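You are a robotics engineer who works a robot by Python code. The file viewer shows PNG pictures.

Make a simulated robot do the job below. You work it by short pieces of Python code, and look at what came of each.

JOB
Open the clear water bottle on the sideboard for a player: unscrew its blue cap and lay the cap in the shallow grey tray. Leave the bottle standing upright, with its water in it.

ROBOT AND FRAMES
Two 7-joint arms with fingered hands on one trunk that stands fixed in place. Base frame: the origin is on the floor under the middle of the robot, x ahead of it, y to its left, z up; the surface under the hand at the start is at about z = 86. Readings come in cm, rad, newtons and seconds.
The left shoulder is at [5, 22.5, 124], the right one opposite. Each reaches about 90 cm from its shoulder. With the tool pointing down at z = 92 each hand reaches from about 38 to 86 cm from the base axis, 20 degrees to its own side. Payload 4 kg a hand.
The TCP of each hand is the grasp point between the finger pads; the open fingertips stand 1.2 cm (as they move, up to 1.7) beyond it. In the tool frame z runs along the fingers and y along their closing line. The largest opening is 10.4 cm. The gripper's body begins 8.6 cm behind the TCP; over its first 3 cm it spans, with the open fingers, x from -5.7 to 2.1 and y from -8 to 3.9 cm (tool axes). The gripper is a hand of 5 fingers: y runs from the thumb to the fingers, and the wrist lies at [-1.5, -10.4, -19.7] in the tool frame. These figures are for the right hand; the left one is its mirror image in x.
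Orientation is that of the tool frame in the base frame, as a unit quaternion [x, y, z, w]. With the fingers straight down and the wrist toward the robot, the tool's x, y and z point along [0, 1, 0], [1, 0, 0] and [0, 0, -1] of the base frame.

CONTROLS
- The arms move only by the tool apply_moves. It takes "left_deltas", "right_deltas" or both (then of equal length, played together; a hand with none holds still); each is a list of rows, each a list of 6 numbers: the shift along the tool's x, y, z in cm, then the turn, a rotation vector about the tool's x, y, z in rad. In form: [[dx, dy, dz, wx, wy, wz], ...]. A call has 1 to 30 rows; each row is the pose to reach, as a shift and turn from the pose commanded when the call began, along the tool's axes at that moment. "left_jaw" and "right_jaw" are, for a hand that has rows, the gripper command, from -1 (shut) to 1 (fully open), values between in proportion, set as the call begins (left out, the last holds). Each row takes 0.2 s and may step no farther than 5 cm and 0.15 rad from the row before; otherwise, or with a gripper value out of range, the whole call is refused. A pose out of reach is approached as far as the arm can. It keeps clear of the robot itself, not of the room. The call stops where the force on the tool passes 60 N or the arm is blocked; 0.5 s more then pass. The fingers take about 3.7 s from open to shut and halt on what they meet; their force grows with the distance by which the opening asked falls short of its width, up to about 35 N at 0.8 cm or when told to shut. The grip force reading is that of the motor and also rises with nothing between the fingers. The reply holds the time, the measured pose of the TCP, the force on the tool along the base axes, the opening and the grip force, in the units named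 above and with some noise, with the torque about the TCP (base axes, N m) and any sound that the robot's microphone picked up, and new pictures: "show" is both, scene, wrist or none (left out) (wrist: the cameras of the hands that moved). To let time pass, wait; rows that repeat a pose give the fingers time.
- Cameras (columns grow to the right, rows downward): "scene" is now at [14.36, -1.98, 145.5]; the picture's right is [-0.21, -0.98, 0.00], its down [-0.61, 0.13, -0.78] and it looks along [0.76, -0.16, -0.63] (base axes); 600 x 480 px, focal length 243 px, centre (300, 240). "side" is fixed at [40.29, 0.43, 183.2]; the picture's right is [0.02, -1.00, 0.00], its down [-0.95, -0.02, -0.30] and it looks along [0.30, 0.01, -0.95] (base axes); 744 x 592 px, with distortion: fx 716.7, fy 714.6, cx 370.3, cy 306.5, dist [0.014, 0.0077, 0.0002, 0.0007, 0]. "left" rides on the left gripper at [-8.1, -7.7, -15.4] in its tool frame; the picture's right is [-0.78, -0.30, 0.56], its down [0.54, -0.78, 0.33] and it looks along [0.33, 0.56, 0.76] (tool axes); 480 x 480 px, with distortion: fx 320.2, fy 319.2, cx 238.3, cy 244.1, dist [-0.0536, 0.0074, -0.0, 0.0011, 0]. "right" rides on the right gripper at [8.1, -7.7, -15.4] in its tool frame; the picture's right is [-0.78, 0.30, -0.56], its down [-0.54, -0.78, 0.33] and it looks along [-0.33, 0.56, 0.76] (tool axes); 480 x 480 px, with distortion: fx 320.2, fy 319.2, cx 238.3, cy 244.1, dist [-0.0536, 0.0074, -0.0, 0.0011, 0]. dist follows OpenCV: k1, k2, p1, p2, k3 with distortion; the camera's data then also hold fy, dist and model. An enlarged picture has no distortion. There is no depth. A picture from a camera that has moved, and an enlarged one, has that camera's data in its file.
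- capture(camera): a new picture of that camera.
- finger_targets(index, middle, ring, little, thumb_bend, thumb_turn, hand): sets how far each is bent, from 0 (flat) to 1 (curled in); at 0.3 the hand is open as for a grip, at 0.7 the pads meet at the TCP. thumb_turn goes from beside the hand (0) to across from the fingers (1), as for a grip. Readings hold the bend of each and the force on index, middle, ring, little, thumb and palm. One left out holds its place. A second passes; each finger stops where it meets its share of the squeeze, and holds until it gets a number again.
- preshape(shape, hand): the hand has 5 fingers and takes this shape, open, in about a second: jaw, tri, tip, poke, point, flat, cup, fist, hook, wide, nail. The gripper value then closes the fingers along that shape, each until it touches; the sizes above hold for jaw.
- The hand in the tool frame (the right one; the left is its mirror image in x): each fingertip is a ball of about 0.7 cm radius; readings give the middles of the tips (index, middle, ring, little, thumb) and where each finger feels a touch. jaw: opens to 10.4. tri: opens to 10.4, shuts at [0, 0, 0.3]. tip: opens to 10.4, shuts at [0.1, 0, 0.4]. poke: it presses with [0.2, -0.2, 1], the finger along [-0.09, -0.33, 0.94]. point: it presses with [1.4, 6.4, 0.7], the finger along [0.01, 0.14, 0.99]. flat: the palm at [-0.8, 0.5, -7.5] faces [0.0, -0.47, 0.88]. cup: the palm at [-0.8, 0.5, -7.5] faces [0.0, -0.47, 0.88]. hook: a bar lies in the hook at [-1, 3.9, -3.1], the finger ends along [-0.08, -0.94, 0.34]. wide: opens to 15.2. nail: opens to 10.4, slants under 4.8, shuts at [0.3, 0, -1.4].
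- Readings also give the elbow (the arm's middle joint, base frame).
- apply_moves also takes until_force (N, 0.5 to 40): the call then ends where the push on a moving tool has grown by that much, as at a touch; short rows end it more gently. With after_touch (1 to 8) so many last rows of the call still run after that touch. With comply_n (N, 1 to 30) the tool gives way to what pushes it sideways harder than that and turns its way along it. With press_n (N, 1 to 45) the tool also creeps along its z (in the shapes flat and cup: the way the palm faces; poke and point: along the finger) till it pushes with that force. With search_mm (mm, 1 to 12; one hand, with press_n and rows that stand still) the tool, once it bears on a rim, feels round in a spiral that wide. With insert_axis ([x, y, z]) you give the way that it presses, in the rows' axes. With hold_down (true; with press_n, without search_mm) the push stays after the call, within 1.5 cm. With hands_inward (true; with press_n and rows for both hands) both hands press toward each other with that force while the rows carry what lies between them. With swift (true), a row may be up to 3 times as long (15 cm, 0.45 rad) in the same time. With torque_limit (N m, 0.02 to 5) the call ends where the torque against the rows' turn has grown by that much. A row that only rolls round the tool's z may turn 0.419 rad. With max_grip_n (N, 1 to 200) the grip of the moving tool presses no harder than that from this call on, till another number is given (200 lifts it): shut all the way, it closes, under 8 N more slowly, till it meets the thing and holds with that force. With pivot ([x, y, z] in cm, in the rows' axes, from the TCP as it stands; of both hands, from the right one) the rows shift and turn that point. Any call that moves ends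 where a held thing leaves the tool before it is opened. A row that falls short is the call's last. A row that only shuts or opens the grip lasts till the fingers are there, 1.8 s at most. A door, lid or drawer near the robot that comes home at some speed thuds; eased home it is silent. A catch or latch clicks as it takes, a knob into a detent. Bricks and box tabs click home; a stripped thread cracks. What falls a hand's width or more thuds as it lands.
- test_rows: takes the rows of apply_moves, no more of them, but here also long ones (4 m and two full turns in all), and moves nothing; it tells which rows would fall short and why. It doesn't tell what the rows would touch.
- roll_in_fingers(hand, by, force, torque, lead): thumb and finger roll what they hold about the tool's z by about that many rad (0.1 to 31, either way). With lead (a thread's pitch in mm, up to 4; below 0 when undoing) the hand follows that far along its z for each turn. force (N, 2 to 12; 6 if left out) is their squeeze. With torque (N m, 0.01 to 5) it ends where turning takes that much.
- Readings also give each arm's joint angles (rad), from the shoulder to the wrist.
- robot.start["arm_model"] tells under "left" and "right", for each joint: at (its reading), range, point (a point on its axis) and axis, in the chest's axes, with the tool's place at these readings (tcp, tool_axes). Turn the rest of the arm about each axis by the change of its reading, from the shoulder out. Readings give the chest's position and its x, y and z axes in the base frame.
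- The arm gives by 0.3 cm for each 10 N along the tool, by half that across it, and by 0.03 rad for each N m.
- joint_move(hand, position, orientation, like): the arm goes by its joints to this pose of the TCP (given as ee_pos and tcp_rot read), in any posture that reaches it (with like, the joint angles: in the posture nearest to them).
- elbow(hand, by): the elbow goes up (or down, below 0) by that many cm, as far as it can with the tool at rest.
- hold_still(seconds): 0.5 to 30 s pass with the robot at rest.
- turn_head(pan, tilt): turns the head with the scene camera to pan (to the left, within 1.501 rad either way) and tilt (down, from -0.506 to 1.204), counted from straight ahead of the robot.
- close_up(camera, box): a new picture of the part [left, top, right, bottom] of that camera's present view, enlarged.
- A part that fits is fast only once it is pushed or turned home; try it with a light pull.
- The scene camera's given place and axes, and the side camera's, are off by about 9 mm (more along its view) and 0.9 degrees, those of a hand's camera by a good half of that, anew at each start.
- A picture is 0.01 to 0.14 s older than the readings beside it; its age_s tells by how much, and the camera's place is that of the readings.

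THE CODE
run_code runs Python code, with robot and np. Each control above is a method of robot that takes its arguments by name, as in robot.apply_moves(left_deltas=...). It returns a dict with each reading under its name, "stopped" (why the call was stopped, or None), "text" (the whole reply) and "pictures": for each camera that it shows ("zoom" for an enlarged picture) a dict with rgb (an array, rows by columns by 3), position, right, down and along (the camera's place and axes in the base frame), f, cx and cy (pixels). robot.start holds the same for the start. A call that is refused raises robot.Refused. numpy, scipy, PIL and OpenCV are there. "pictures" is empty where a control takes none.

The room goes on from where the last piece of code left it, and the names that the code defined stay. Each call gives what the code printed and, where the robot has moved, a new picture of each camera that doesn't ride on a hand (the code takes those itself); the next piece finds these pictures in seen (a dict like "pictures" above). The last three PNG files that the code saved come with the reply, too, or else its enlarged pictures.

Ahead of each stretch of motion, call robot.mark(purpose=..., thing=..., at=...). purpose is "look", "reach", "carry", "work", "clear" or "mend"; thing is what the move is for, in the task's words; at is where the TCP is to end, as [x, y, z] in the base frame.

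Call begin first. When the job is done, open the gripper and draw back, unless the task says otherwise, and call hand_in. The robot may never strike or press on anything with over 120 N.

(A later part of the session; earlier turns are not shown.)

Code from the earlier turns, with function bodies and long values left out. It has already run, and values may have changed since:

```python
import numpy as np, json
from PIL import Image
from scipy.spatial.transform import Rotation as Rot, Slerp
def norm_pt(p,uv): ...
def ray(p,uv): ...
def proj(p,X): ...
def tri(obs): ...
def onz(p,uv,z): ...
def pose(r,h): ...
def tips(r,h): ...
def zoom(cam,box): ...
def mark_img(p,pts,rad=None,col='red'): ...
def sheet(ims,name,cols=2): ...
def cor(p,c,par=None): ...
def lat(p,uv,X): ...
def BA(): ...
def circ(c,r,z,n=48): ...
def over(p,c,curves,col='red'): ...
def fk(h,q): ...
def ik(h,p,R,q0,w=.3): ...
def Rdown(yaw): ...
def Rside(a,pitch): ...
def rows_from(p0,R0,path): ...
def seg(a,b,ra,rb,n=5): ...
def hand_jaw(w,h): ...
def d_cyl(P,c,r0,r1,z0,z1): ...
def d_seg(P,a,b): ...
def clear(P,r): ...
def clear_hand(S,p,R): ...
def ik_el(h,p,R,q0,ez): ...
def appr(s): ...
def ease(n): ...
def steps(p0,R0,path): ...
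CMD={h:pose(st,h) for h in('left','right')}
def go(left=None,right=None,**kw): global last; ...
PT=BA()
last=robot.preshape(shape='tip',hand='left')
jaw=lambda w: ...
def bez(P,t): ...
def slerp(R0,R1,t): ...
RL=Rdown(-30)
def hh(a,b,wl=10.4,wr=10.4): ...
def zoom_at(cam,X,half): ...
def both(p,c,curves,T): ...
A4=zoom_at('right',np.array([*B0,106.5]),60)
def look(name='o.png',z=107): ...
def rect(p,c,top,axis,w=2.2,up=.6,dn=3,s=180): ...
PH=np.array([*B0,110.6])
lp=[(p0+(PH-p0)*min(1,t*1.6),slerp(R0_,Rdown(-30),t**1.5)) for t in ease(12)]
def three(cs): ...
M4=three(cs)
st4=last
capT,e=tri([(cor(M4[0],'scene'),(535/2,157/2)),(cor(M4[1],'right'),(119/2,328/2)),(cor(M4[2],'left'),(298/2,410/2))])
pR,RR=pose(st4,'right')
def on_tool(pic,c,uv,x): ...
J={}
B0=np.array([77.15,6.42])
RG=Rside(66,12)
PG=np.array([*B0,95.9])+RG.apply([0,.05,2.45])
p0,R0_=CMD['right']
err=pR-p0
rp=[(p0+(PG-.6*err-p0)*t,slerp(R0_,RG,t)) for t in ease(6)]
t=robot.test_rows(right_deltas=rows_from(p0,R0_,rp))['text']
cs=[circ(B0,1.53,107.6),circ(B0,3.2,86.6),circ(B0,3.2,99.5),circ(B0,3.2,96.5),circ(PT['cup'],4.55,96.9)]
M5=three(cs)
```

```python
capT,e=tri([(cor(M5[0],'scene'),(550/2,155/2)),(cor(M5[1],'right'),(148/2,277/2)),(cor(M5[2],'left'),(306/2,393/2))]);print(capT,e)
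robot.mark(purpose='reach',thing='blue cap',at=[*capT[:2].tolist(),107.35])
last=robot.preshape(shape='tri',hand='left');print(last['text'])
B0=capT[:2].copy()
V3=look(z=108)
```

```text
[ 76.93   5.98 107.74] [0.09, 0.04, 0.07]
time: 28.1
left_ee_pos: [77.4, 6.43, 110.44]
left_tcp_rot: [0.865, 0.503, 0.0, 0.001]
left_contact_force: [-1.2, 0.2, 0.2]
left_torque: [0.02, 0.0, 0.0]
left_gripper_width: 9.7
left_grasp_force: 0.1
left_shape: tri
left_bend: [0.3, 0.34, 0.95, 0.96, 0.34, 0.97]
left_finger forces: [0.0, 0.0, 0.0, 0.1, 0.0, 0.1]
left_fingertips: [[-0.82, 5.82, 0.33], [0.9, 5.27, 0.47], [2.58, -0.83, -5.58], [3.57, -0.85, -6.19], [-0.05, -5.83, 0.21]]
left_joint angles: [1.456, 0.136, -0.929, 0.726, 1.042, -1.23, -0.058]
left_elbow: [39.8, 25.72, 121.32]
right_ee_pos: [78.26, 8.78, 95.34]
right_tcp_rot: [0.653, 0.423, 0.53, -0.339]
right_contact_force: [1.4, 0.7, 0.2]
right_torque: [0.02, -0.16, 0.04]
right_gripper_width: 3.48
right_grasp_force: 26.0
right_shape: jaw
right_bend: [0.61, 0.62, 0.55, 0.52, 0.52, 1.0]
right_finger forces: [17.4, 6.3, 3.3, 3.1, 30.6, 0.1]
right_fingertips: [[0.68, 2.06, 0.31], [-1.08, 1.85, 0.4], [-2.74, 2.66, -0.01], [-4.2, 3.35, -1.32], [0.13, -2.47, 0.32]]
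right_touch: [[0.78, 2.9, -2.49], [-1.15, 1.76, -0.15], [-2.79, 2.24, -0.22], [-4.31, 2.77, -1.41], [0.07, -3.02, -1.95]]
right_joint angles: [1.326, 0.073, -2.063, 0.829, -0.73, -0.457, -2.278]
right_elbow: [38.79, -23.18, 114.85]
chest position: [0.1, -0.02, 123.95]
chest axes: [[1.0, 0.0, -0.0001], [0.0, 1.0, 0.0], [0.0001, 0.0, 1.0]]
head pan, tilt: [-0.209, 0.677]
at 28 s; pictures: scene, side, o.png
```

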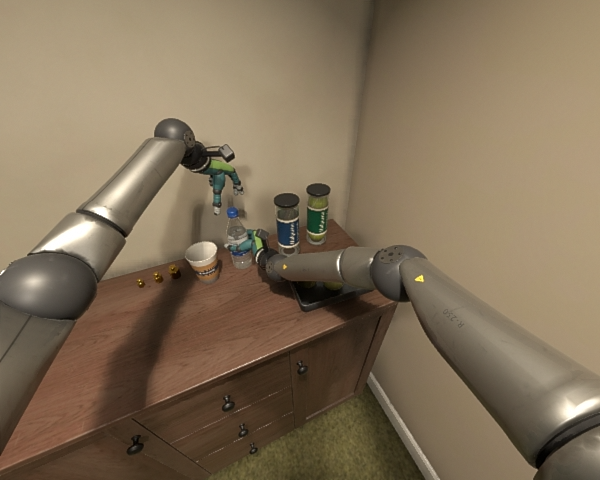

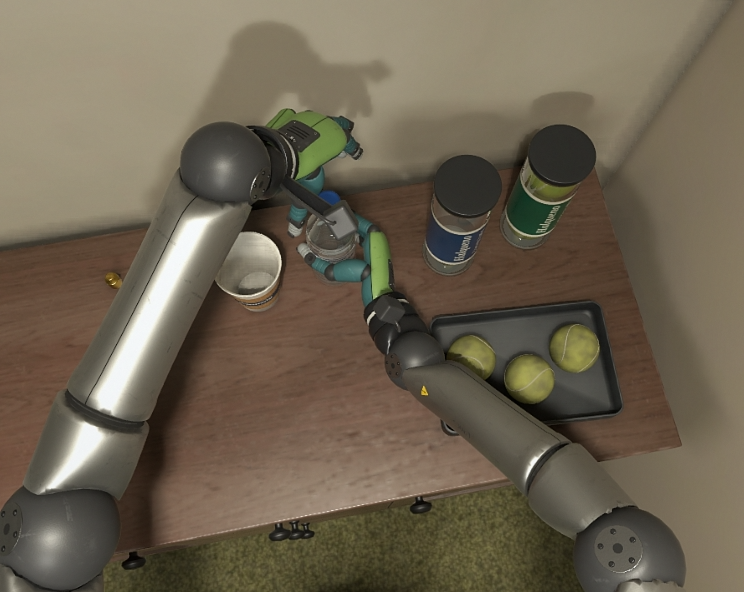

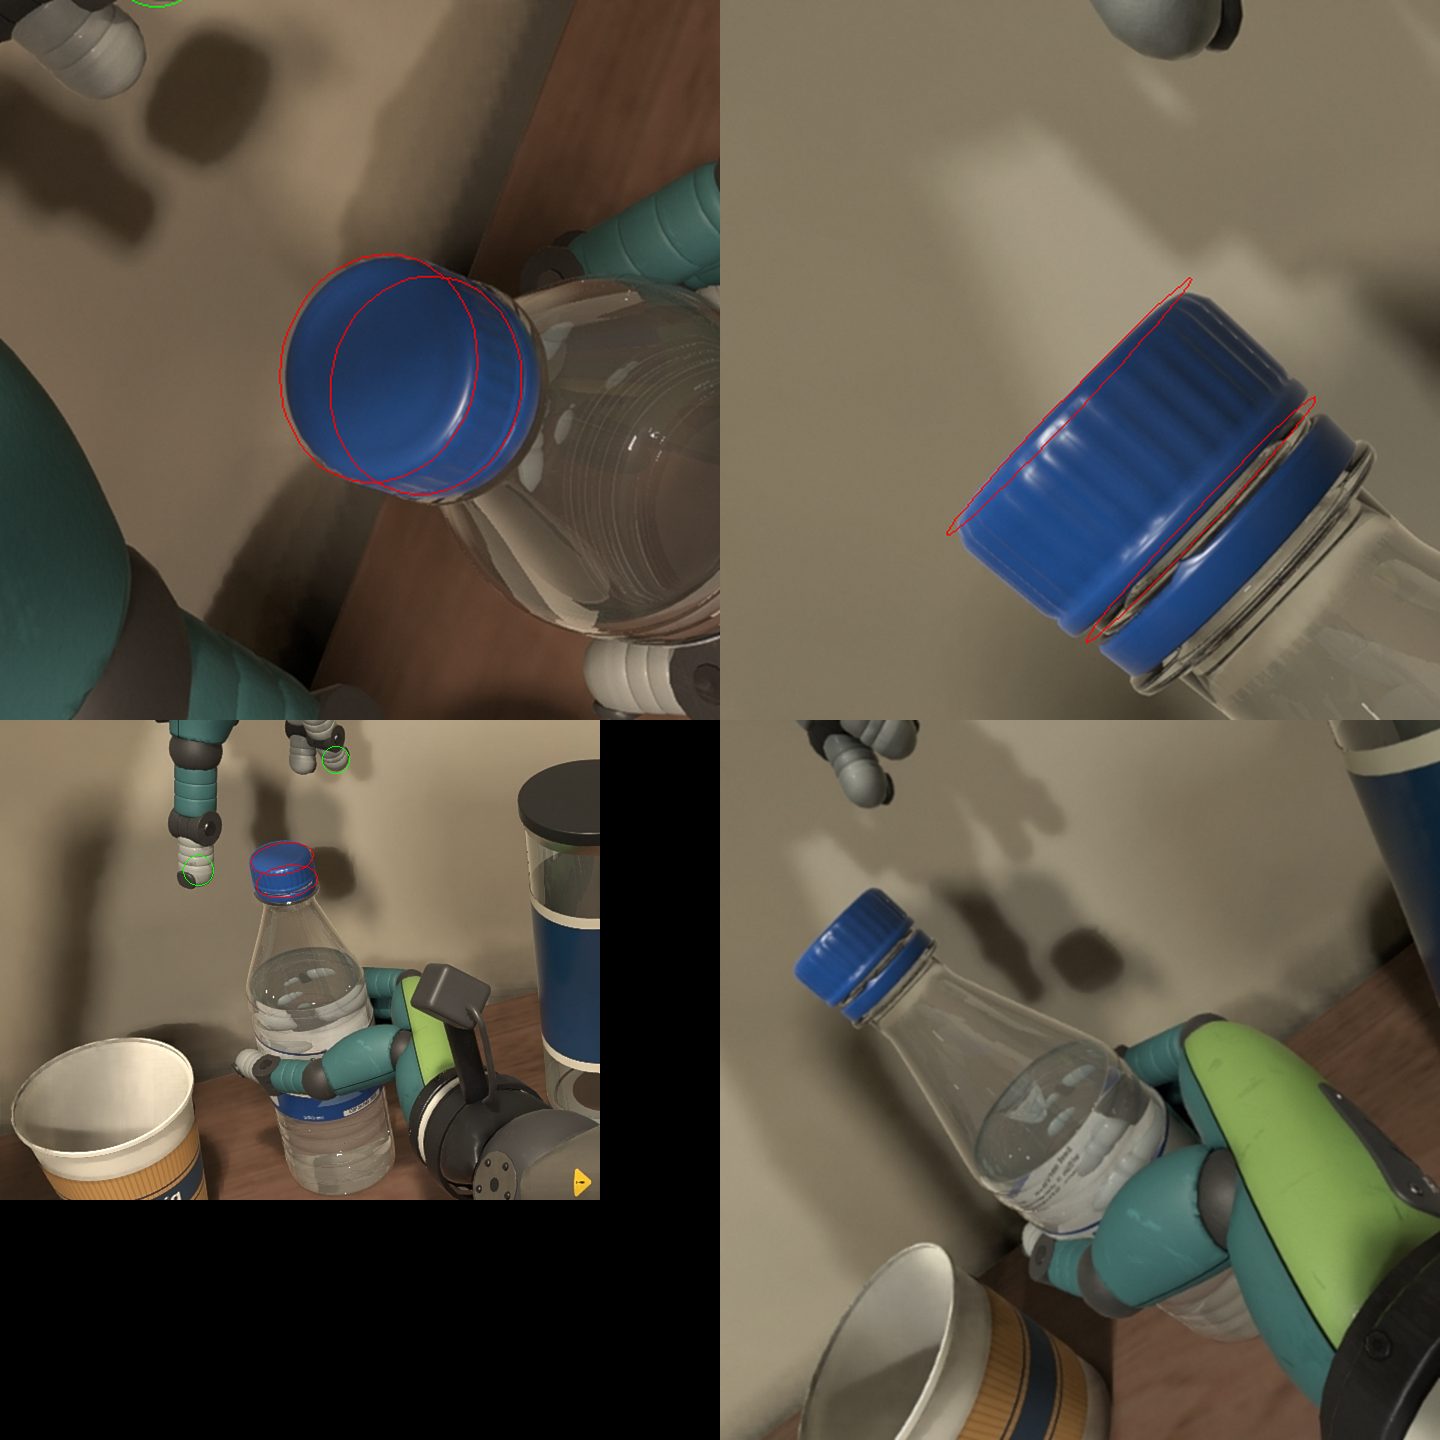

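```python
B0=np.array([76.95,6.02])
p0,R0_=CMD['left'];err=pose(last,'left')[0]-p0
PC=np.array([*B0,107.33])-RL.apply([.03,.05,0])
lp=[(p0+(PC-err*.8-p0)*t,RL) for t in ease(8)]
robot.mark(purpose='reach',thing='blue cap',at=PC.tolist())
go(left=lp,left_jaw=jaw(4.6))
off=RL.inv().apply(pose(last,'left')[0]-PC);print('off',off)
V4=look('o1.png')
if np.abs(off).max()<.2:
    go(left=[CMD['left']],left_jaw=-1,max_grip_n=35)
    V5=look('o2.png')
```

```text
left err [ 0.08  0.13 -0.07] [-0.1  -0.06  0.36]
time: 30.3
left_ee_pos: [76.87, 6.19, 107.39]
left_tcp_rot: [0.865, 0.503, 0.0, 0.001]
left_contact_force: [-0.3, -0.4, -0.2]
left_torque: [0.01, 0.01, 0.01]
left_gripper_width: 4.56
left_grasp_force: 0.1
left_shape: tri
left_bend: [0.52, 0.52, 0.95, 0.96, 0.53, 1.0]
left_finger forces: [0.1, 0.1, 0.0, 0.0, 0.0, 0.1]
left_fingertips: [[-0.87, 2.99, 0.37], [0.77, 3.04, 0.37], [2.43, -0.77, -5.57], [3.7, -0.88, -6.06], [0.01, -3.13, 0.27]]
left_joint angles: [1.403, 0.161, -0.969, 0.787, 1.044, -1.19, -0.019]
left_elbow: [39.36, 26.44, 119.22]
right_ee_pos: [78.26, 8.78, 95.34]
right_tcp_rot: [0.652, 0.422, 0.53, -0.34]
right_contact_force: [0.6, 1.5, -0.6]
right_torque: [0.03, -0.15, 0.03]
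right_gripper_width: 3.45
right_grasp_force: 26.3
right_shape: jaw
right_bend: [0.62, 0.62, 0.56, 0.53, 0.52, 1.0]
right_finger forces: [16.6, 6.2, 3.8, 3.6, 30.9, 0.0]
right_fingertips: [[0.68, 2.06, 0.31], [-1.08, 1.85, 0.4], [-2.77, 2.6, -0.02], [-4.19, 3.2, -1.26], [0.06, -2.62, 0.17]]
right_touch: [[0.79, 2.92, -2.5], [-1.16, 1.69, -0.26], [-2.79, 2.18, -0.22], [-4.21, 2.77, -1.46], [0.07, -3.03, -1.86]]
right_joint angles: [1.326, 0.073, -2.063, 0.829, -0.731, -0.457, -2.278]
right_elbow: [38.79, -23.18, 114.85]
left joints allow a turn about the tool's z of: [0.524, -1.222]
chest position: [0.1, -0.02, 123.95]
chest axes: [[1.0, 0.0, -0.0001], [0.0, 1.0, 0.0], [0.0001, 0.0, 1.0]]
head pan, tilt: [-0.209, 0.677]
off [ 0.14 -0.1  -0.06]
left err [ 0.06  0.08 -0.06] [-0.1  -0.06  0.36]
time: 32.0
left_ee_pos: [76.85, 6.14, 107.4]
left_tcp_rot: [0.865, 0.503, 0.0, 0.001]
left_contact_force: [0.1, -0.2, 0.3]
left_mean force: [0.26, -0.17, 0.3]
left_torque: [0.0, -0.02, 0.03]
left_gripper_width: 2.21
left_grasp_force: 33.0
left_shape: tri
left_bend: [0.63, 0.61, 0.98, 0.99, 0.6, 1.0]
left_finger forces: [9.2, 11.9, 0.1, 0.0, 21.2, 0.1]
left_fingertips: [[-0.86, 1.72, 0.34], [0.83, 1.89, 0.32], [2.52, -0.7, -6.01], [3.5, -0.77, -6.54], [-0.08, -1.95, 0.3]]
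left_touch: [[-0.69, 1.34, 0.49], [0.75, 1.54, 0.31], -, -, [0.06, -1.53, 0.16]]
left_joint angles: [1.403, 0.161, -0.967, 0.789, 1.042, -1.19, -0.017]
left_elbow: [39.36, 26.44, 119.22]
right_ee_pos: [78.27, 8.6, 95.43]
right_tcp_rot: [0.653, 0.422, 0.53, -0.339]
right_contact_force: [1.5, 1.5, 0.5]
right_mean force: [0.46, 0.52, 0.27]
right_torque: [0.02, -0.09, -0.01]
right_gripper_width: 3.42
right_grasp_force: 25.7
right_shape: jaw
right_bend: [0.61, 0.62, 0.56, 0.53, 0.51, 1.0]
right_finger forces: [15.3, 6.2, 4.8, 3.3, 30.5, 0.0]
right_fingertips: [[0.68, 2.06, 0.31], [-0.99, 1.87, 0.4], [-2.71, 2.58, 0.04], [-4.19, 3.2, -1.26], [0.06, -2.62, 0.17]]
right_touch: [[0.77, 2.92, -2.35], [-1.12, 1.71, -0.22], [-2.79, 2.22, -0.16], [-4.3, 2.82, -1.41], [0.0, -2.96, -1.83]]
right_joint angles: [1.326, 0.073, -2.063, 0.827, -0.728, -0.457, -2.279]
right_elbow: [38.79, -23.18, 114.85]
left joints allow a turn about the tool's z of: [0.524, -1.222]
chest position: [0.1, -0.01, 123.95]
chest axes: [[1.0, 0.0, -0.0001], [0.0, 1.0, 0.0], [0.0001, 0.0, 1.0]]
head pan, tilt: [-0.209, 0.677]
at 32 s; pictures: scene, side, o1.png, o2.png
```

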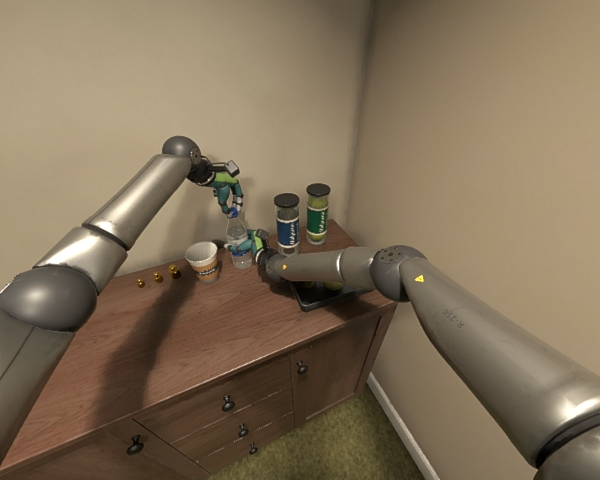

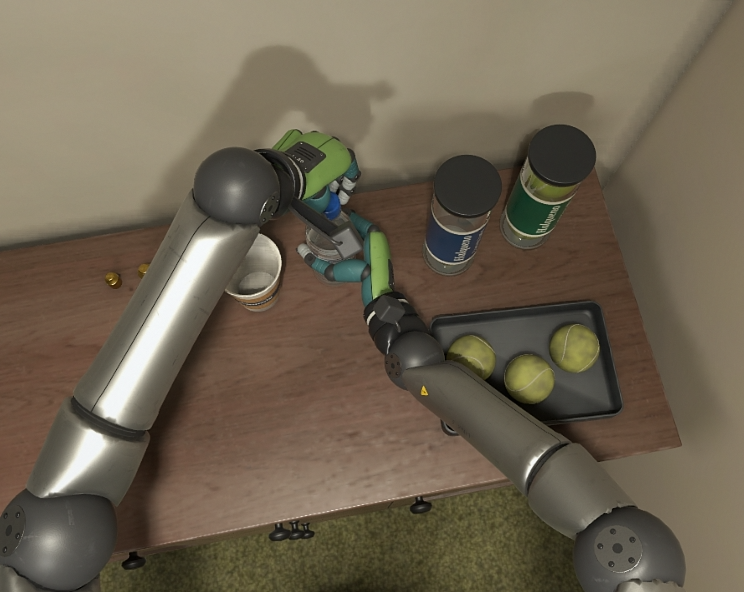

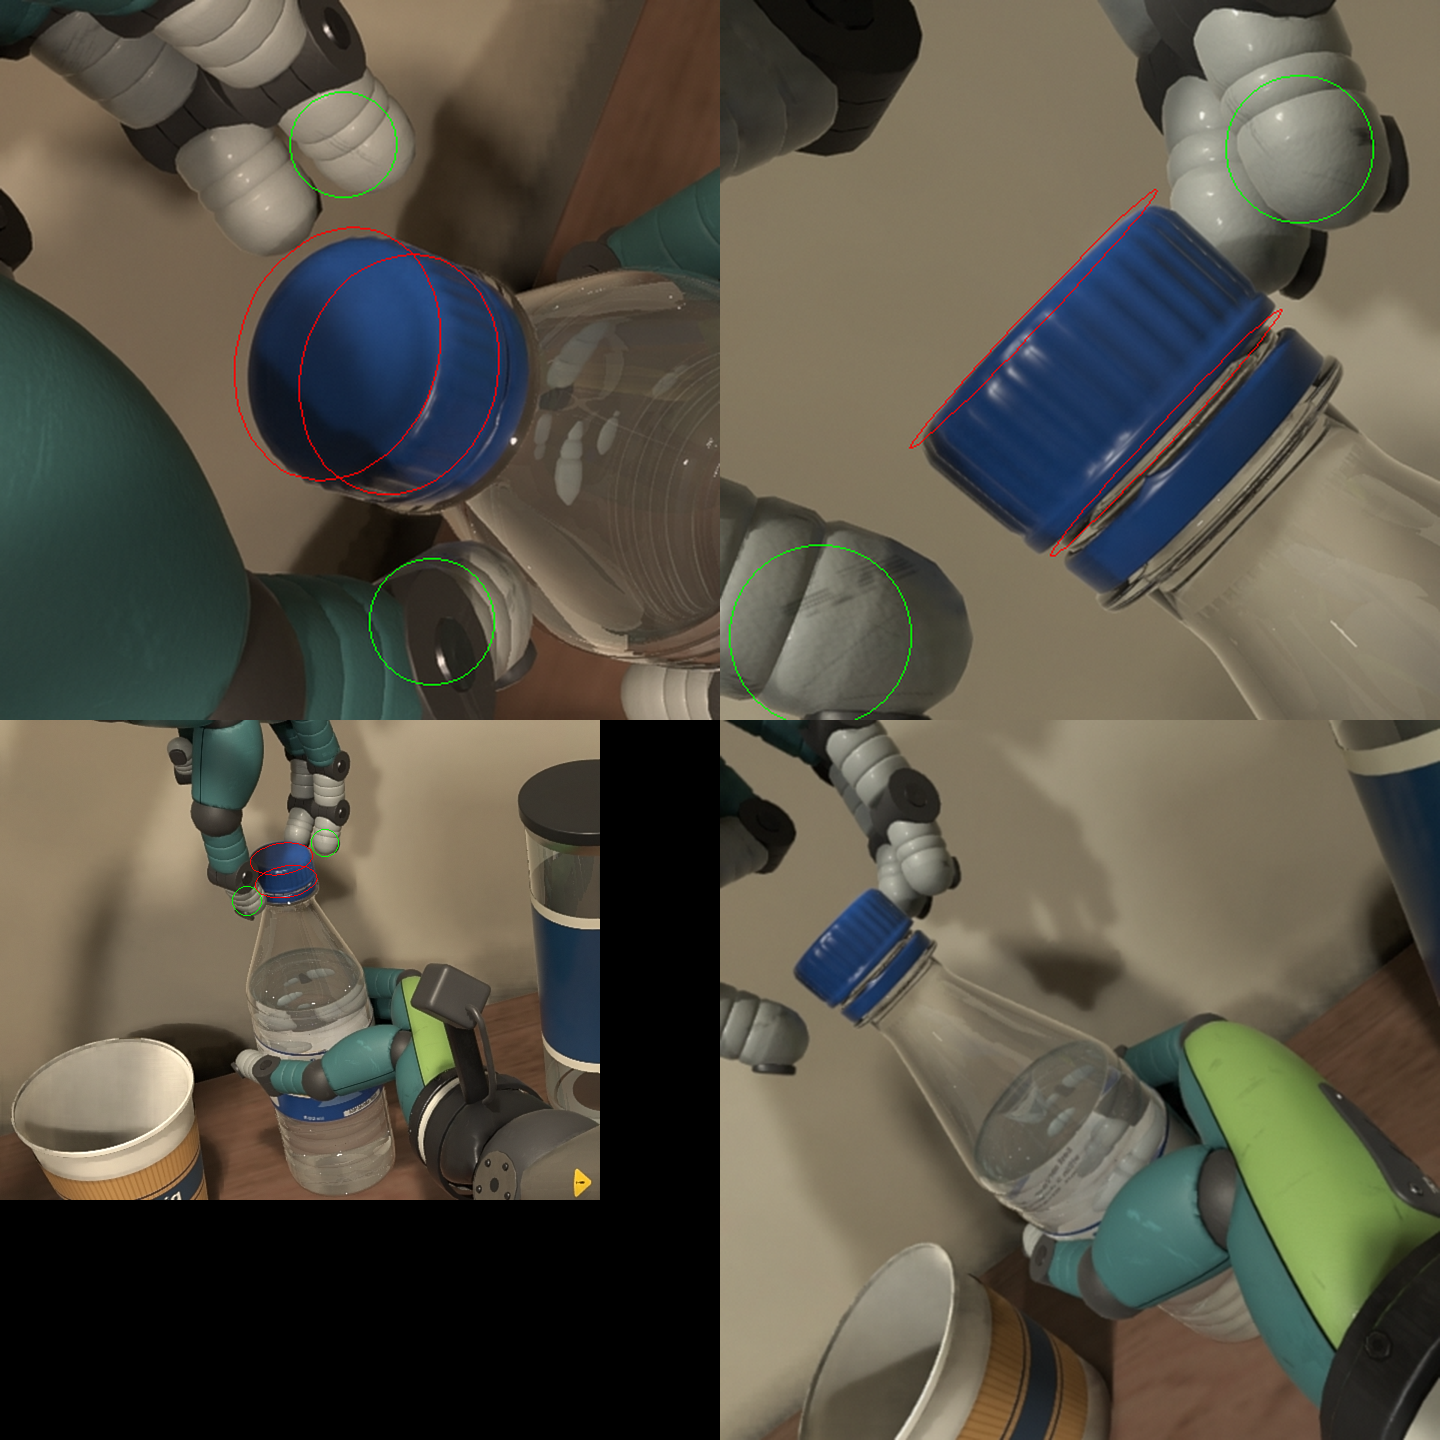

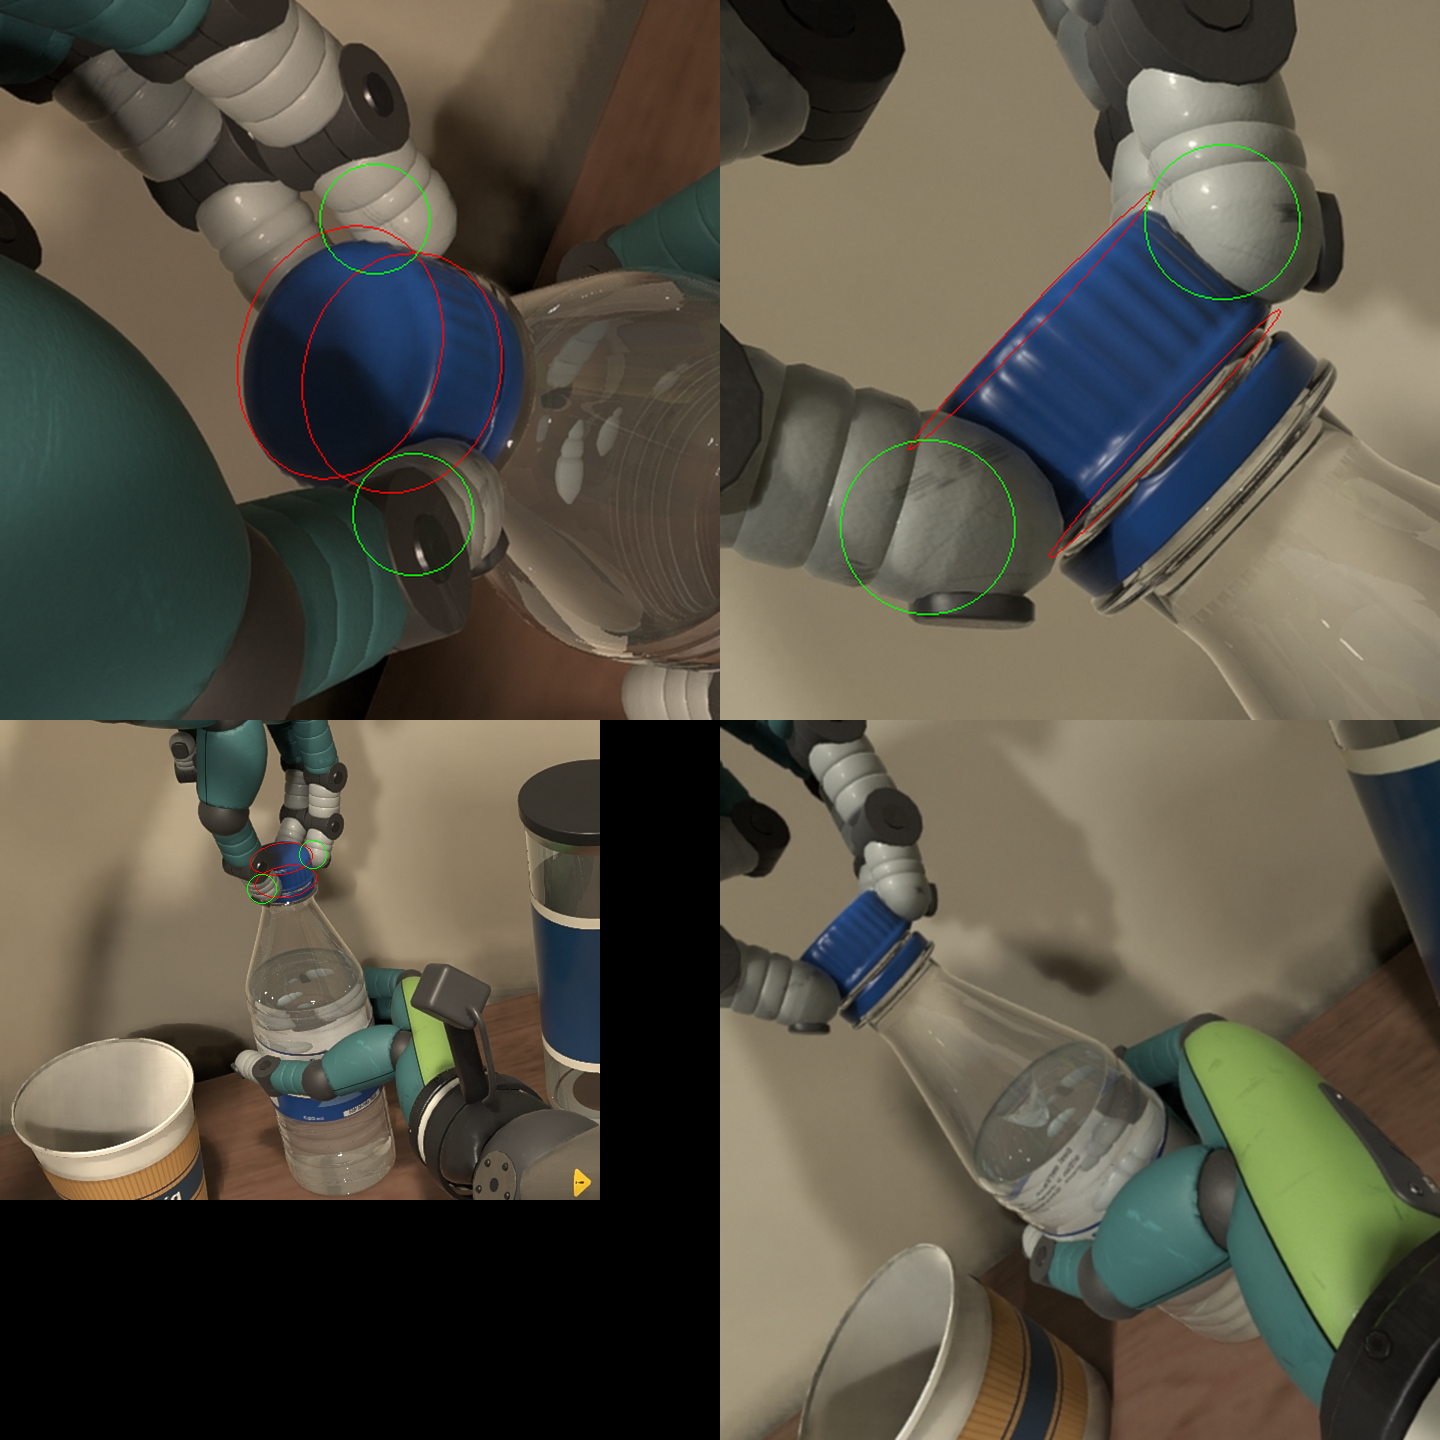

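```python
def brief(r=None):
    r=r or last
    for k in('time','stopped','left_ee_pos','left_contact_force','left_torque','left_gripper_width','left_grasp_force','left_finger forces','left_fingertips','left_touch','right_contact_force','right_torque','right_gripper_width','right_finger forces'):print(k,r.get(k))
    print([l for l in r['text'].split('\n') if not l.startswith(('left_','right_','chest','head','time'))])
import io,contextlib
def goq(**kw):
    with contextlib.redirect_stdout(io.StringIO()):go(**kw)
    brief();return last
def turn(deg,n,c=(0,.05,0),lead=.27,**kw):
    p0,R0_=CMD['left'];ax=p0+R0_.apply(c);lp=[]
    for t in ease(n):
        R=Rot.from_euler('z',deg*t,degrees=True)*R0_;lp.append((ax-R.apply(c)+[0,0,lead*deg/360*t],R))
    robot.mark(purpose='work',thing='blue cap',at=lp[-1][0].tolist())
    return goq(left=lp,**kw)
turn(18,4,torque_limit=1.2)
V6=look()
```

```text
time 33.3
stopped None
left_ee_pos [76.85, 6.11, 107.31]
left_contact_force [0.7, -0.8, -0.1]
left_torque [-0.02, -0.06, -0.08]
left_gripper_width 1.88
left_grasp_force 26.9
left_finger forces [14.7, 20.3, 0.1, 0.1, 30.4, 0.0]
left_fingertips [[-0.99, 1.41, 0.32], [0.53, 2.05, 0.29], [2.49, -0.55, -6.62], [3.72, -0.67, -7.04], [0.5, -1.84, 0.22]]
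left_touch [[-0.67, 1.23, 0.35], [0.53, 1.63, 0.39], None, None, [0.45, -1.37, 0.15]]
right_contact_force [-0.2, 2.0, -0.7]
right_torque [-0.04, -0.02, 0.05]
right_gripper_width 3.45
right_finger forces [16.1, 6.2, 4.5, 3.3, 31.2, 0.1]
["left joints allow a turn about the tool's z of: [0.698, -1.047]"]
at 33 s; pictures: scene, side, o.png
```

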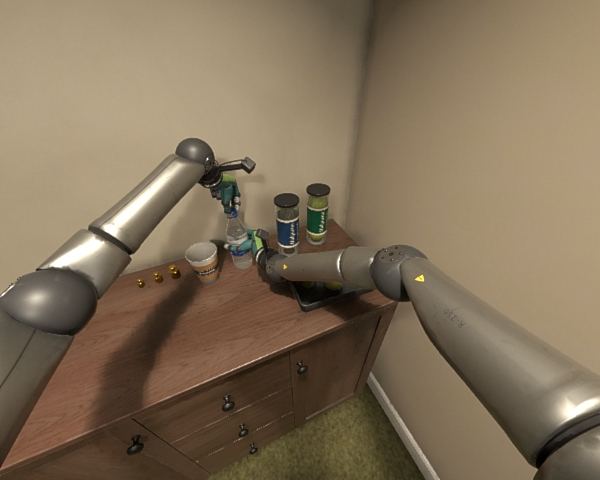

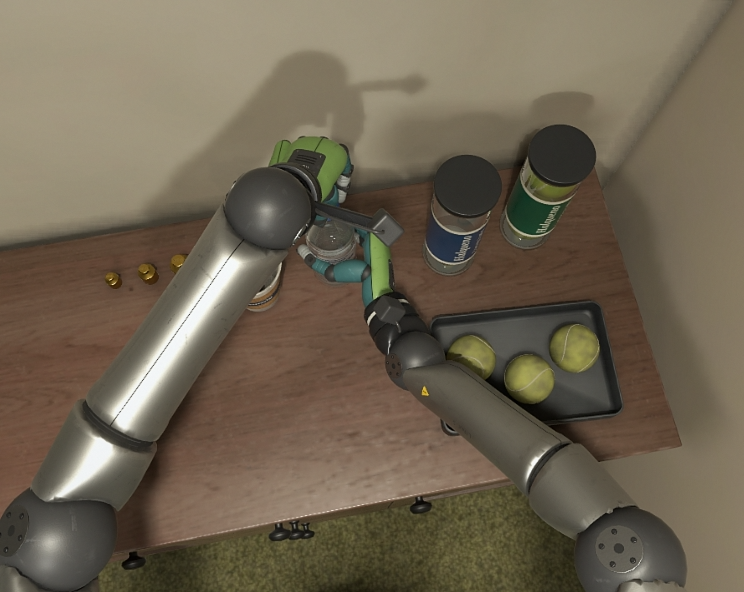

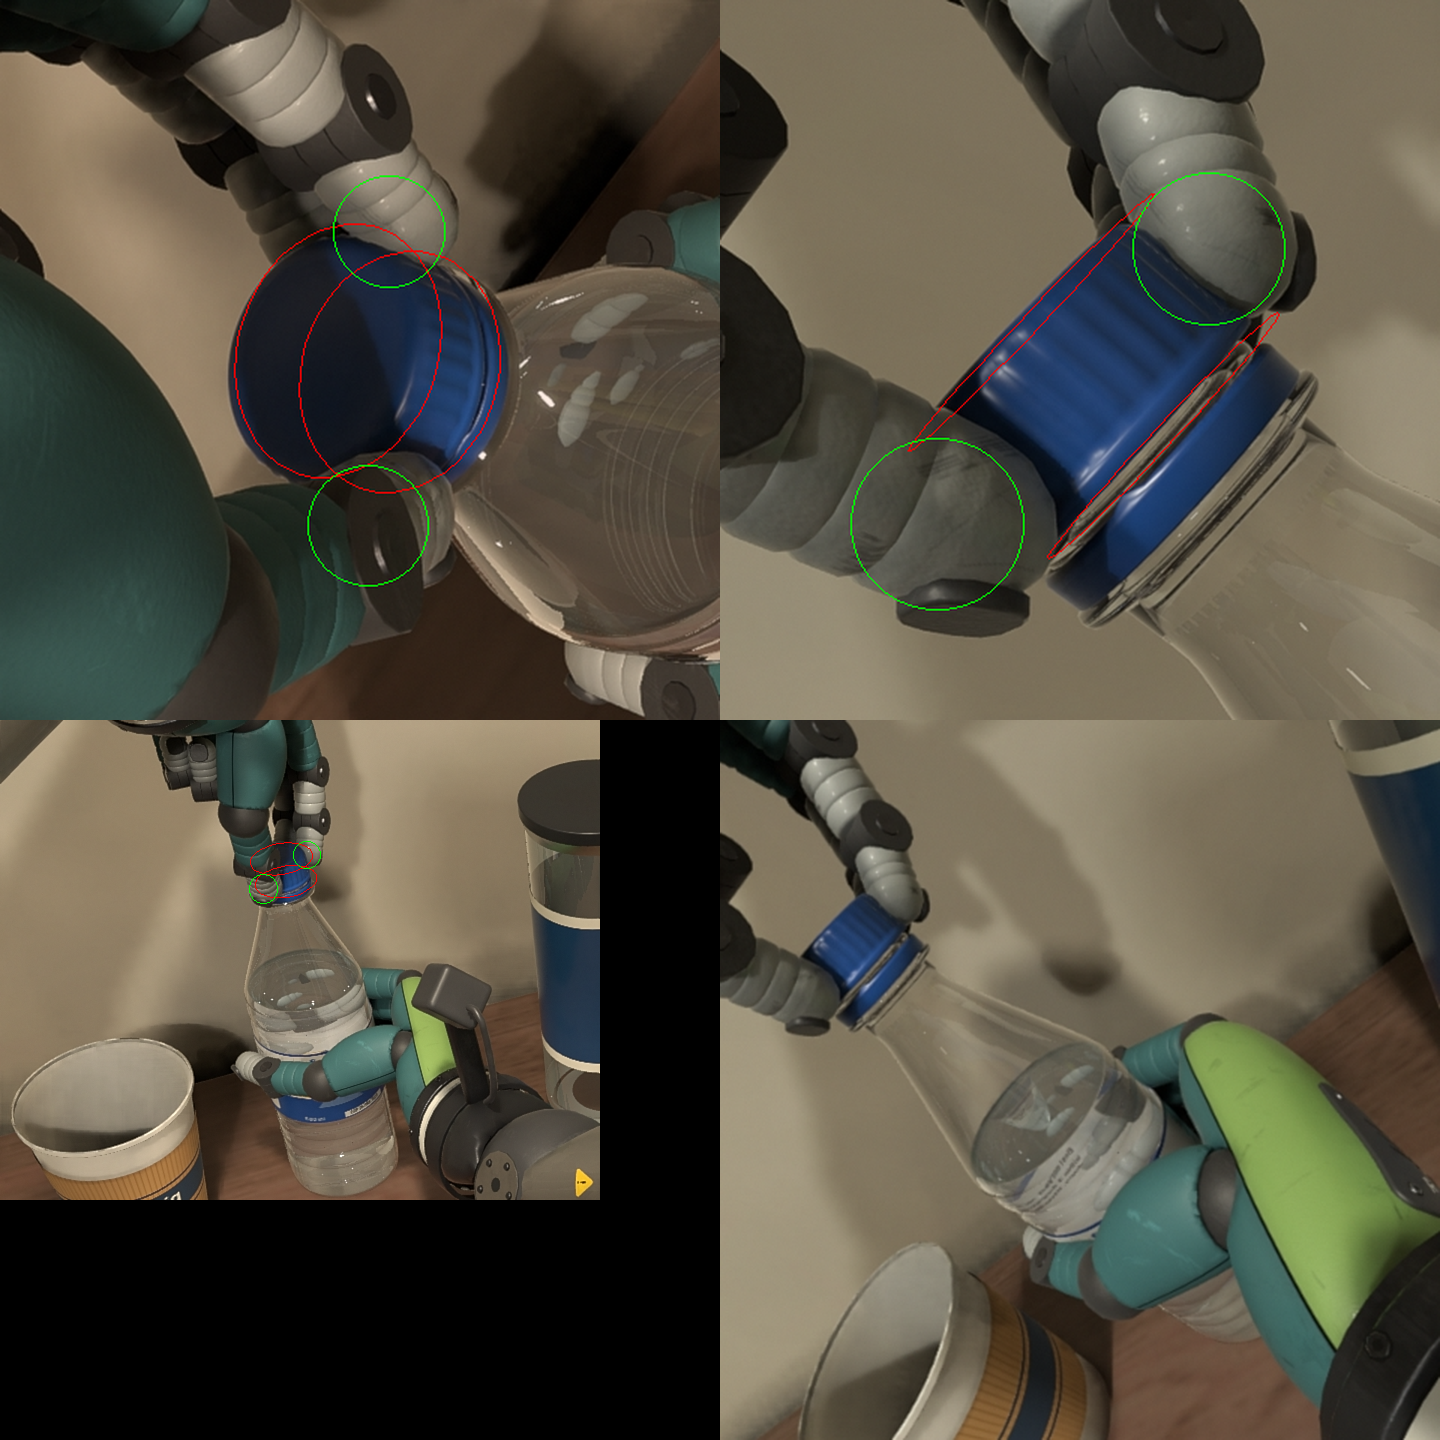

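```python
turn(12,5,torque_limit=1.2,max_grip_n=15)
V7=look()
```

```text
time 34.8
stopped None
left_ee_pos [76.86, 6.0, 107.47]
left_contact_force [6.6, -4.0, 1.5]
left_torque [0.0, 0.02, 0.0]
left_gripper_width 1.73
left_grasp_force 15.1
left_finger forces [0.1, 5.3, 0.0, 0.1, 0.0, 0.1]
left_fingertips [[-0.7, 0.95, 0.24], [0.93, 1.59, 0.34], [2.45, -0.39, -6.57], [3.72, -0.52, -7.07], [-0.94, -0.28, -0.18]]
left_touch [None, [0.93, 1.09, 0.43], None, None, None]
right_contact_force [-9.4, 4.8, 3.7]
right_torque [-0.3, -0.36, -0.24]
right_gripper_width 3.44
right_finger forces [13.2, 4.9, 3.3, 3.2, 35.6, 0.0]
["left joints allow a turn about the tool's z of: [1.047, -0.873]"]
at 35 s; pictures: scene, side, o.png
```

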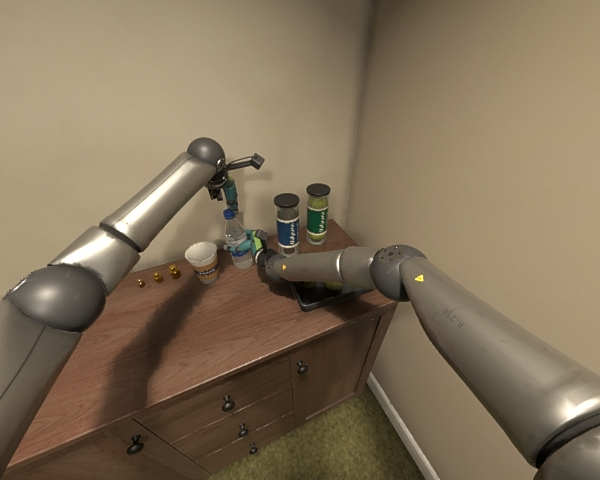

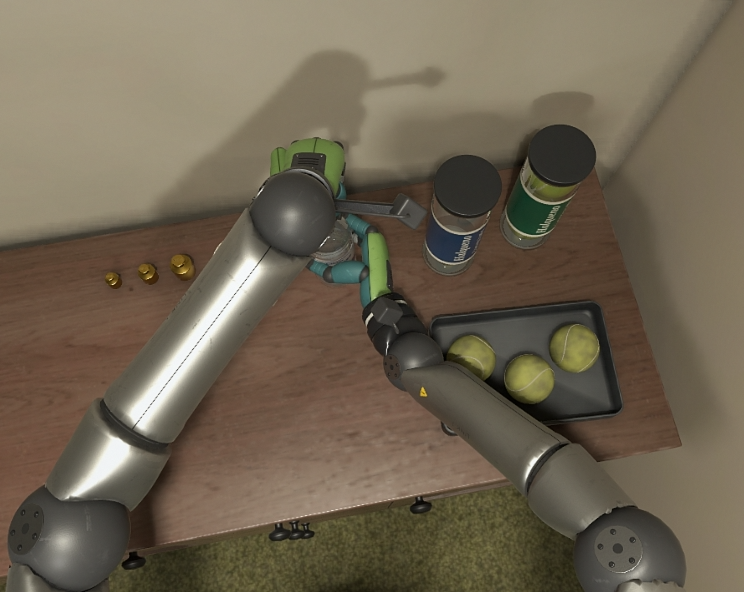

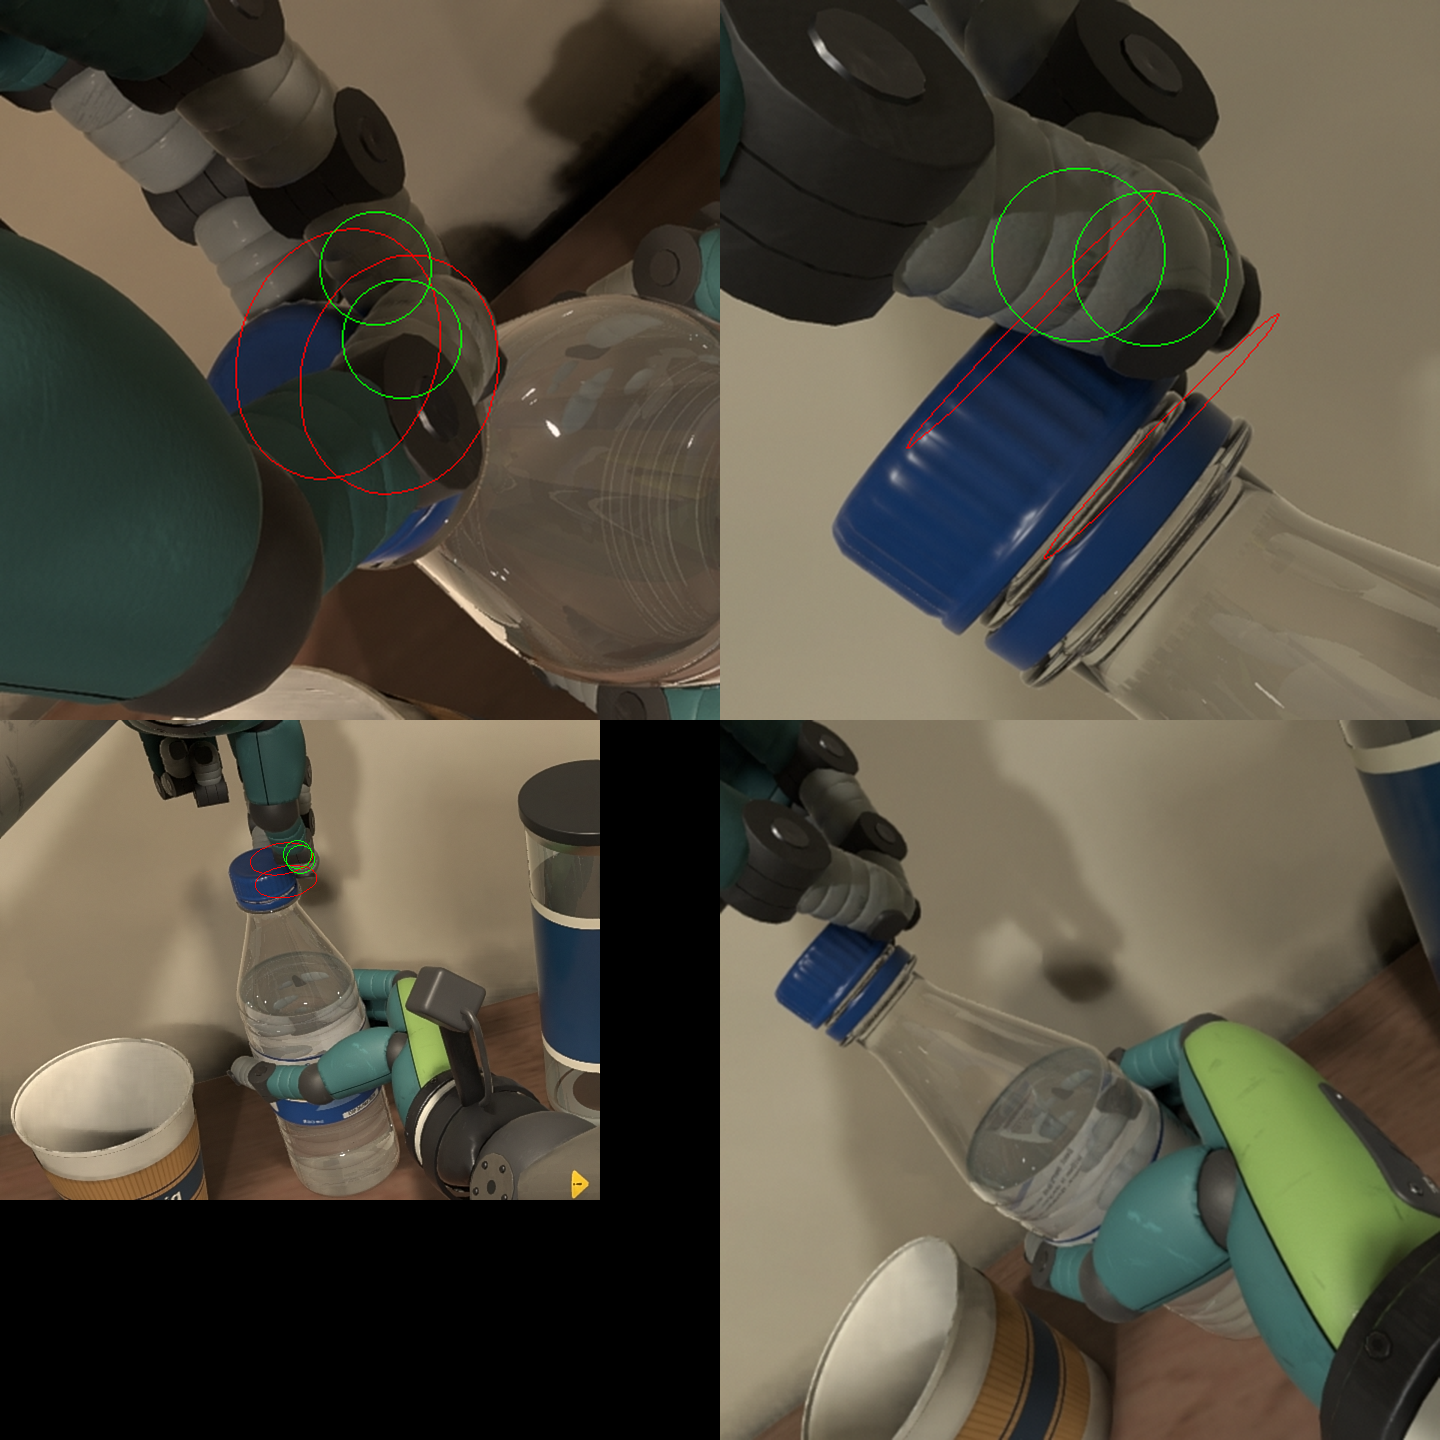

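```python
st7=last
r=robot.capture(camera='right');print({k:v for k,v in r.items() if k not in('pictures','text')})
cap7,e=tri([(cor(V7[2],'scene'),(259,864-720)),(cor(V7[1],'right'),((915-720)/1.5,392/1.5))]);print(cap7,e)
pL,RLn=pose(st7,'left');print('cap in left tool',RLn.inv().apply(cap7-pL))
base=np.array([77.15,6.42,86.2])
def unit(v):return v/np.linalg.norm(v)
N7=zoom_at('right',cap7-[0,0,1.3],62)
c3=np.array([76.95,6.02,107.68]);c6=np.array([76.85,6.25,107.66])
sheet([rect(V3[1],'right',c3,unit(c3-base)),rect(V6[1],'right',c6,unit(c6-base)),rect(N7,'right',cap7,unit(cap7-base)),rect(A4,'right',np.array([77.27,6.48,107.6]),np.array([0,0,1.]))],'o.png')
```

```text
{'stopped': None, 'taken': ''}
[ 76.37   7.04 107.82] [0.05, 0.05]
cap in left tool [ 1.04 -0.48 -0.36]
at 35 s; pictures: o.png
```

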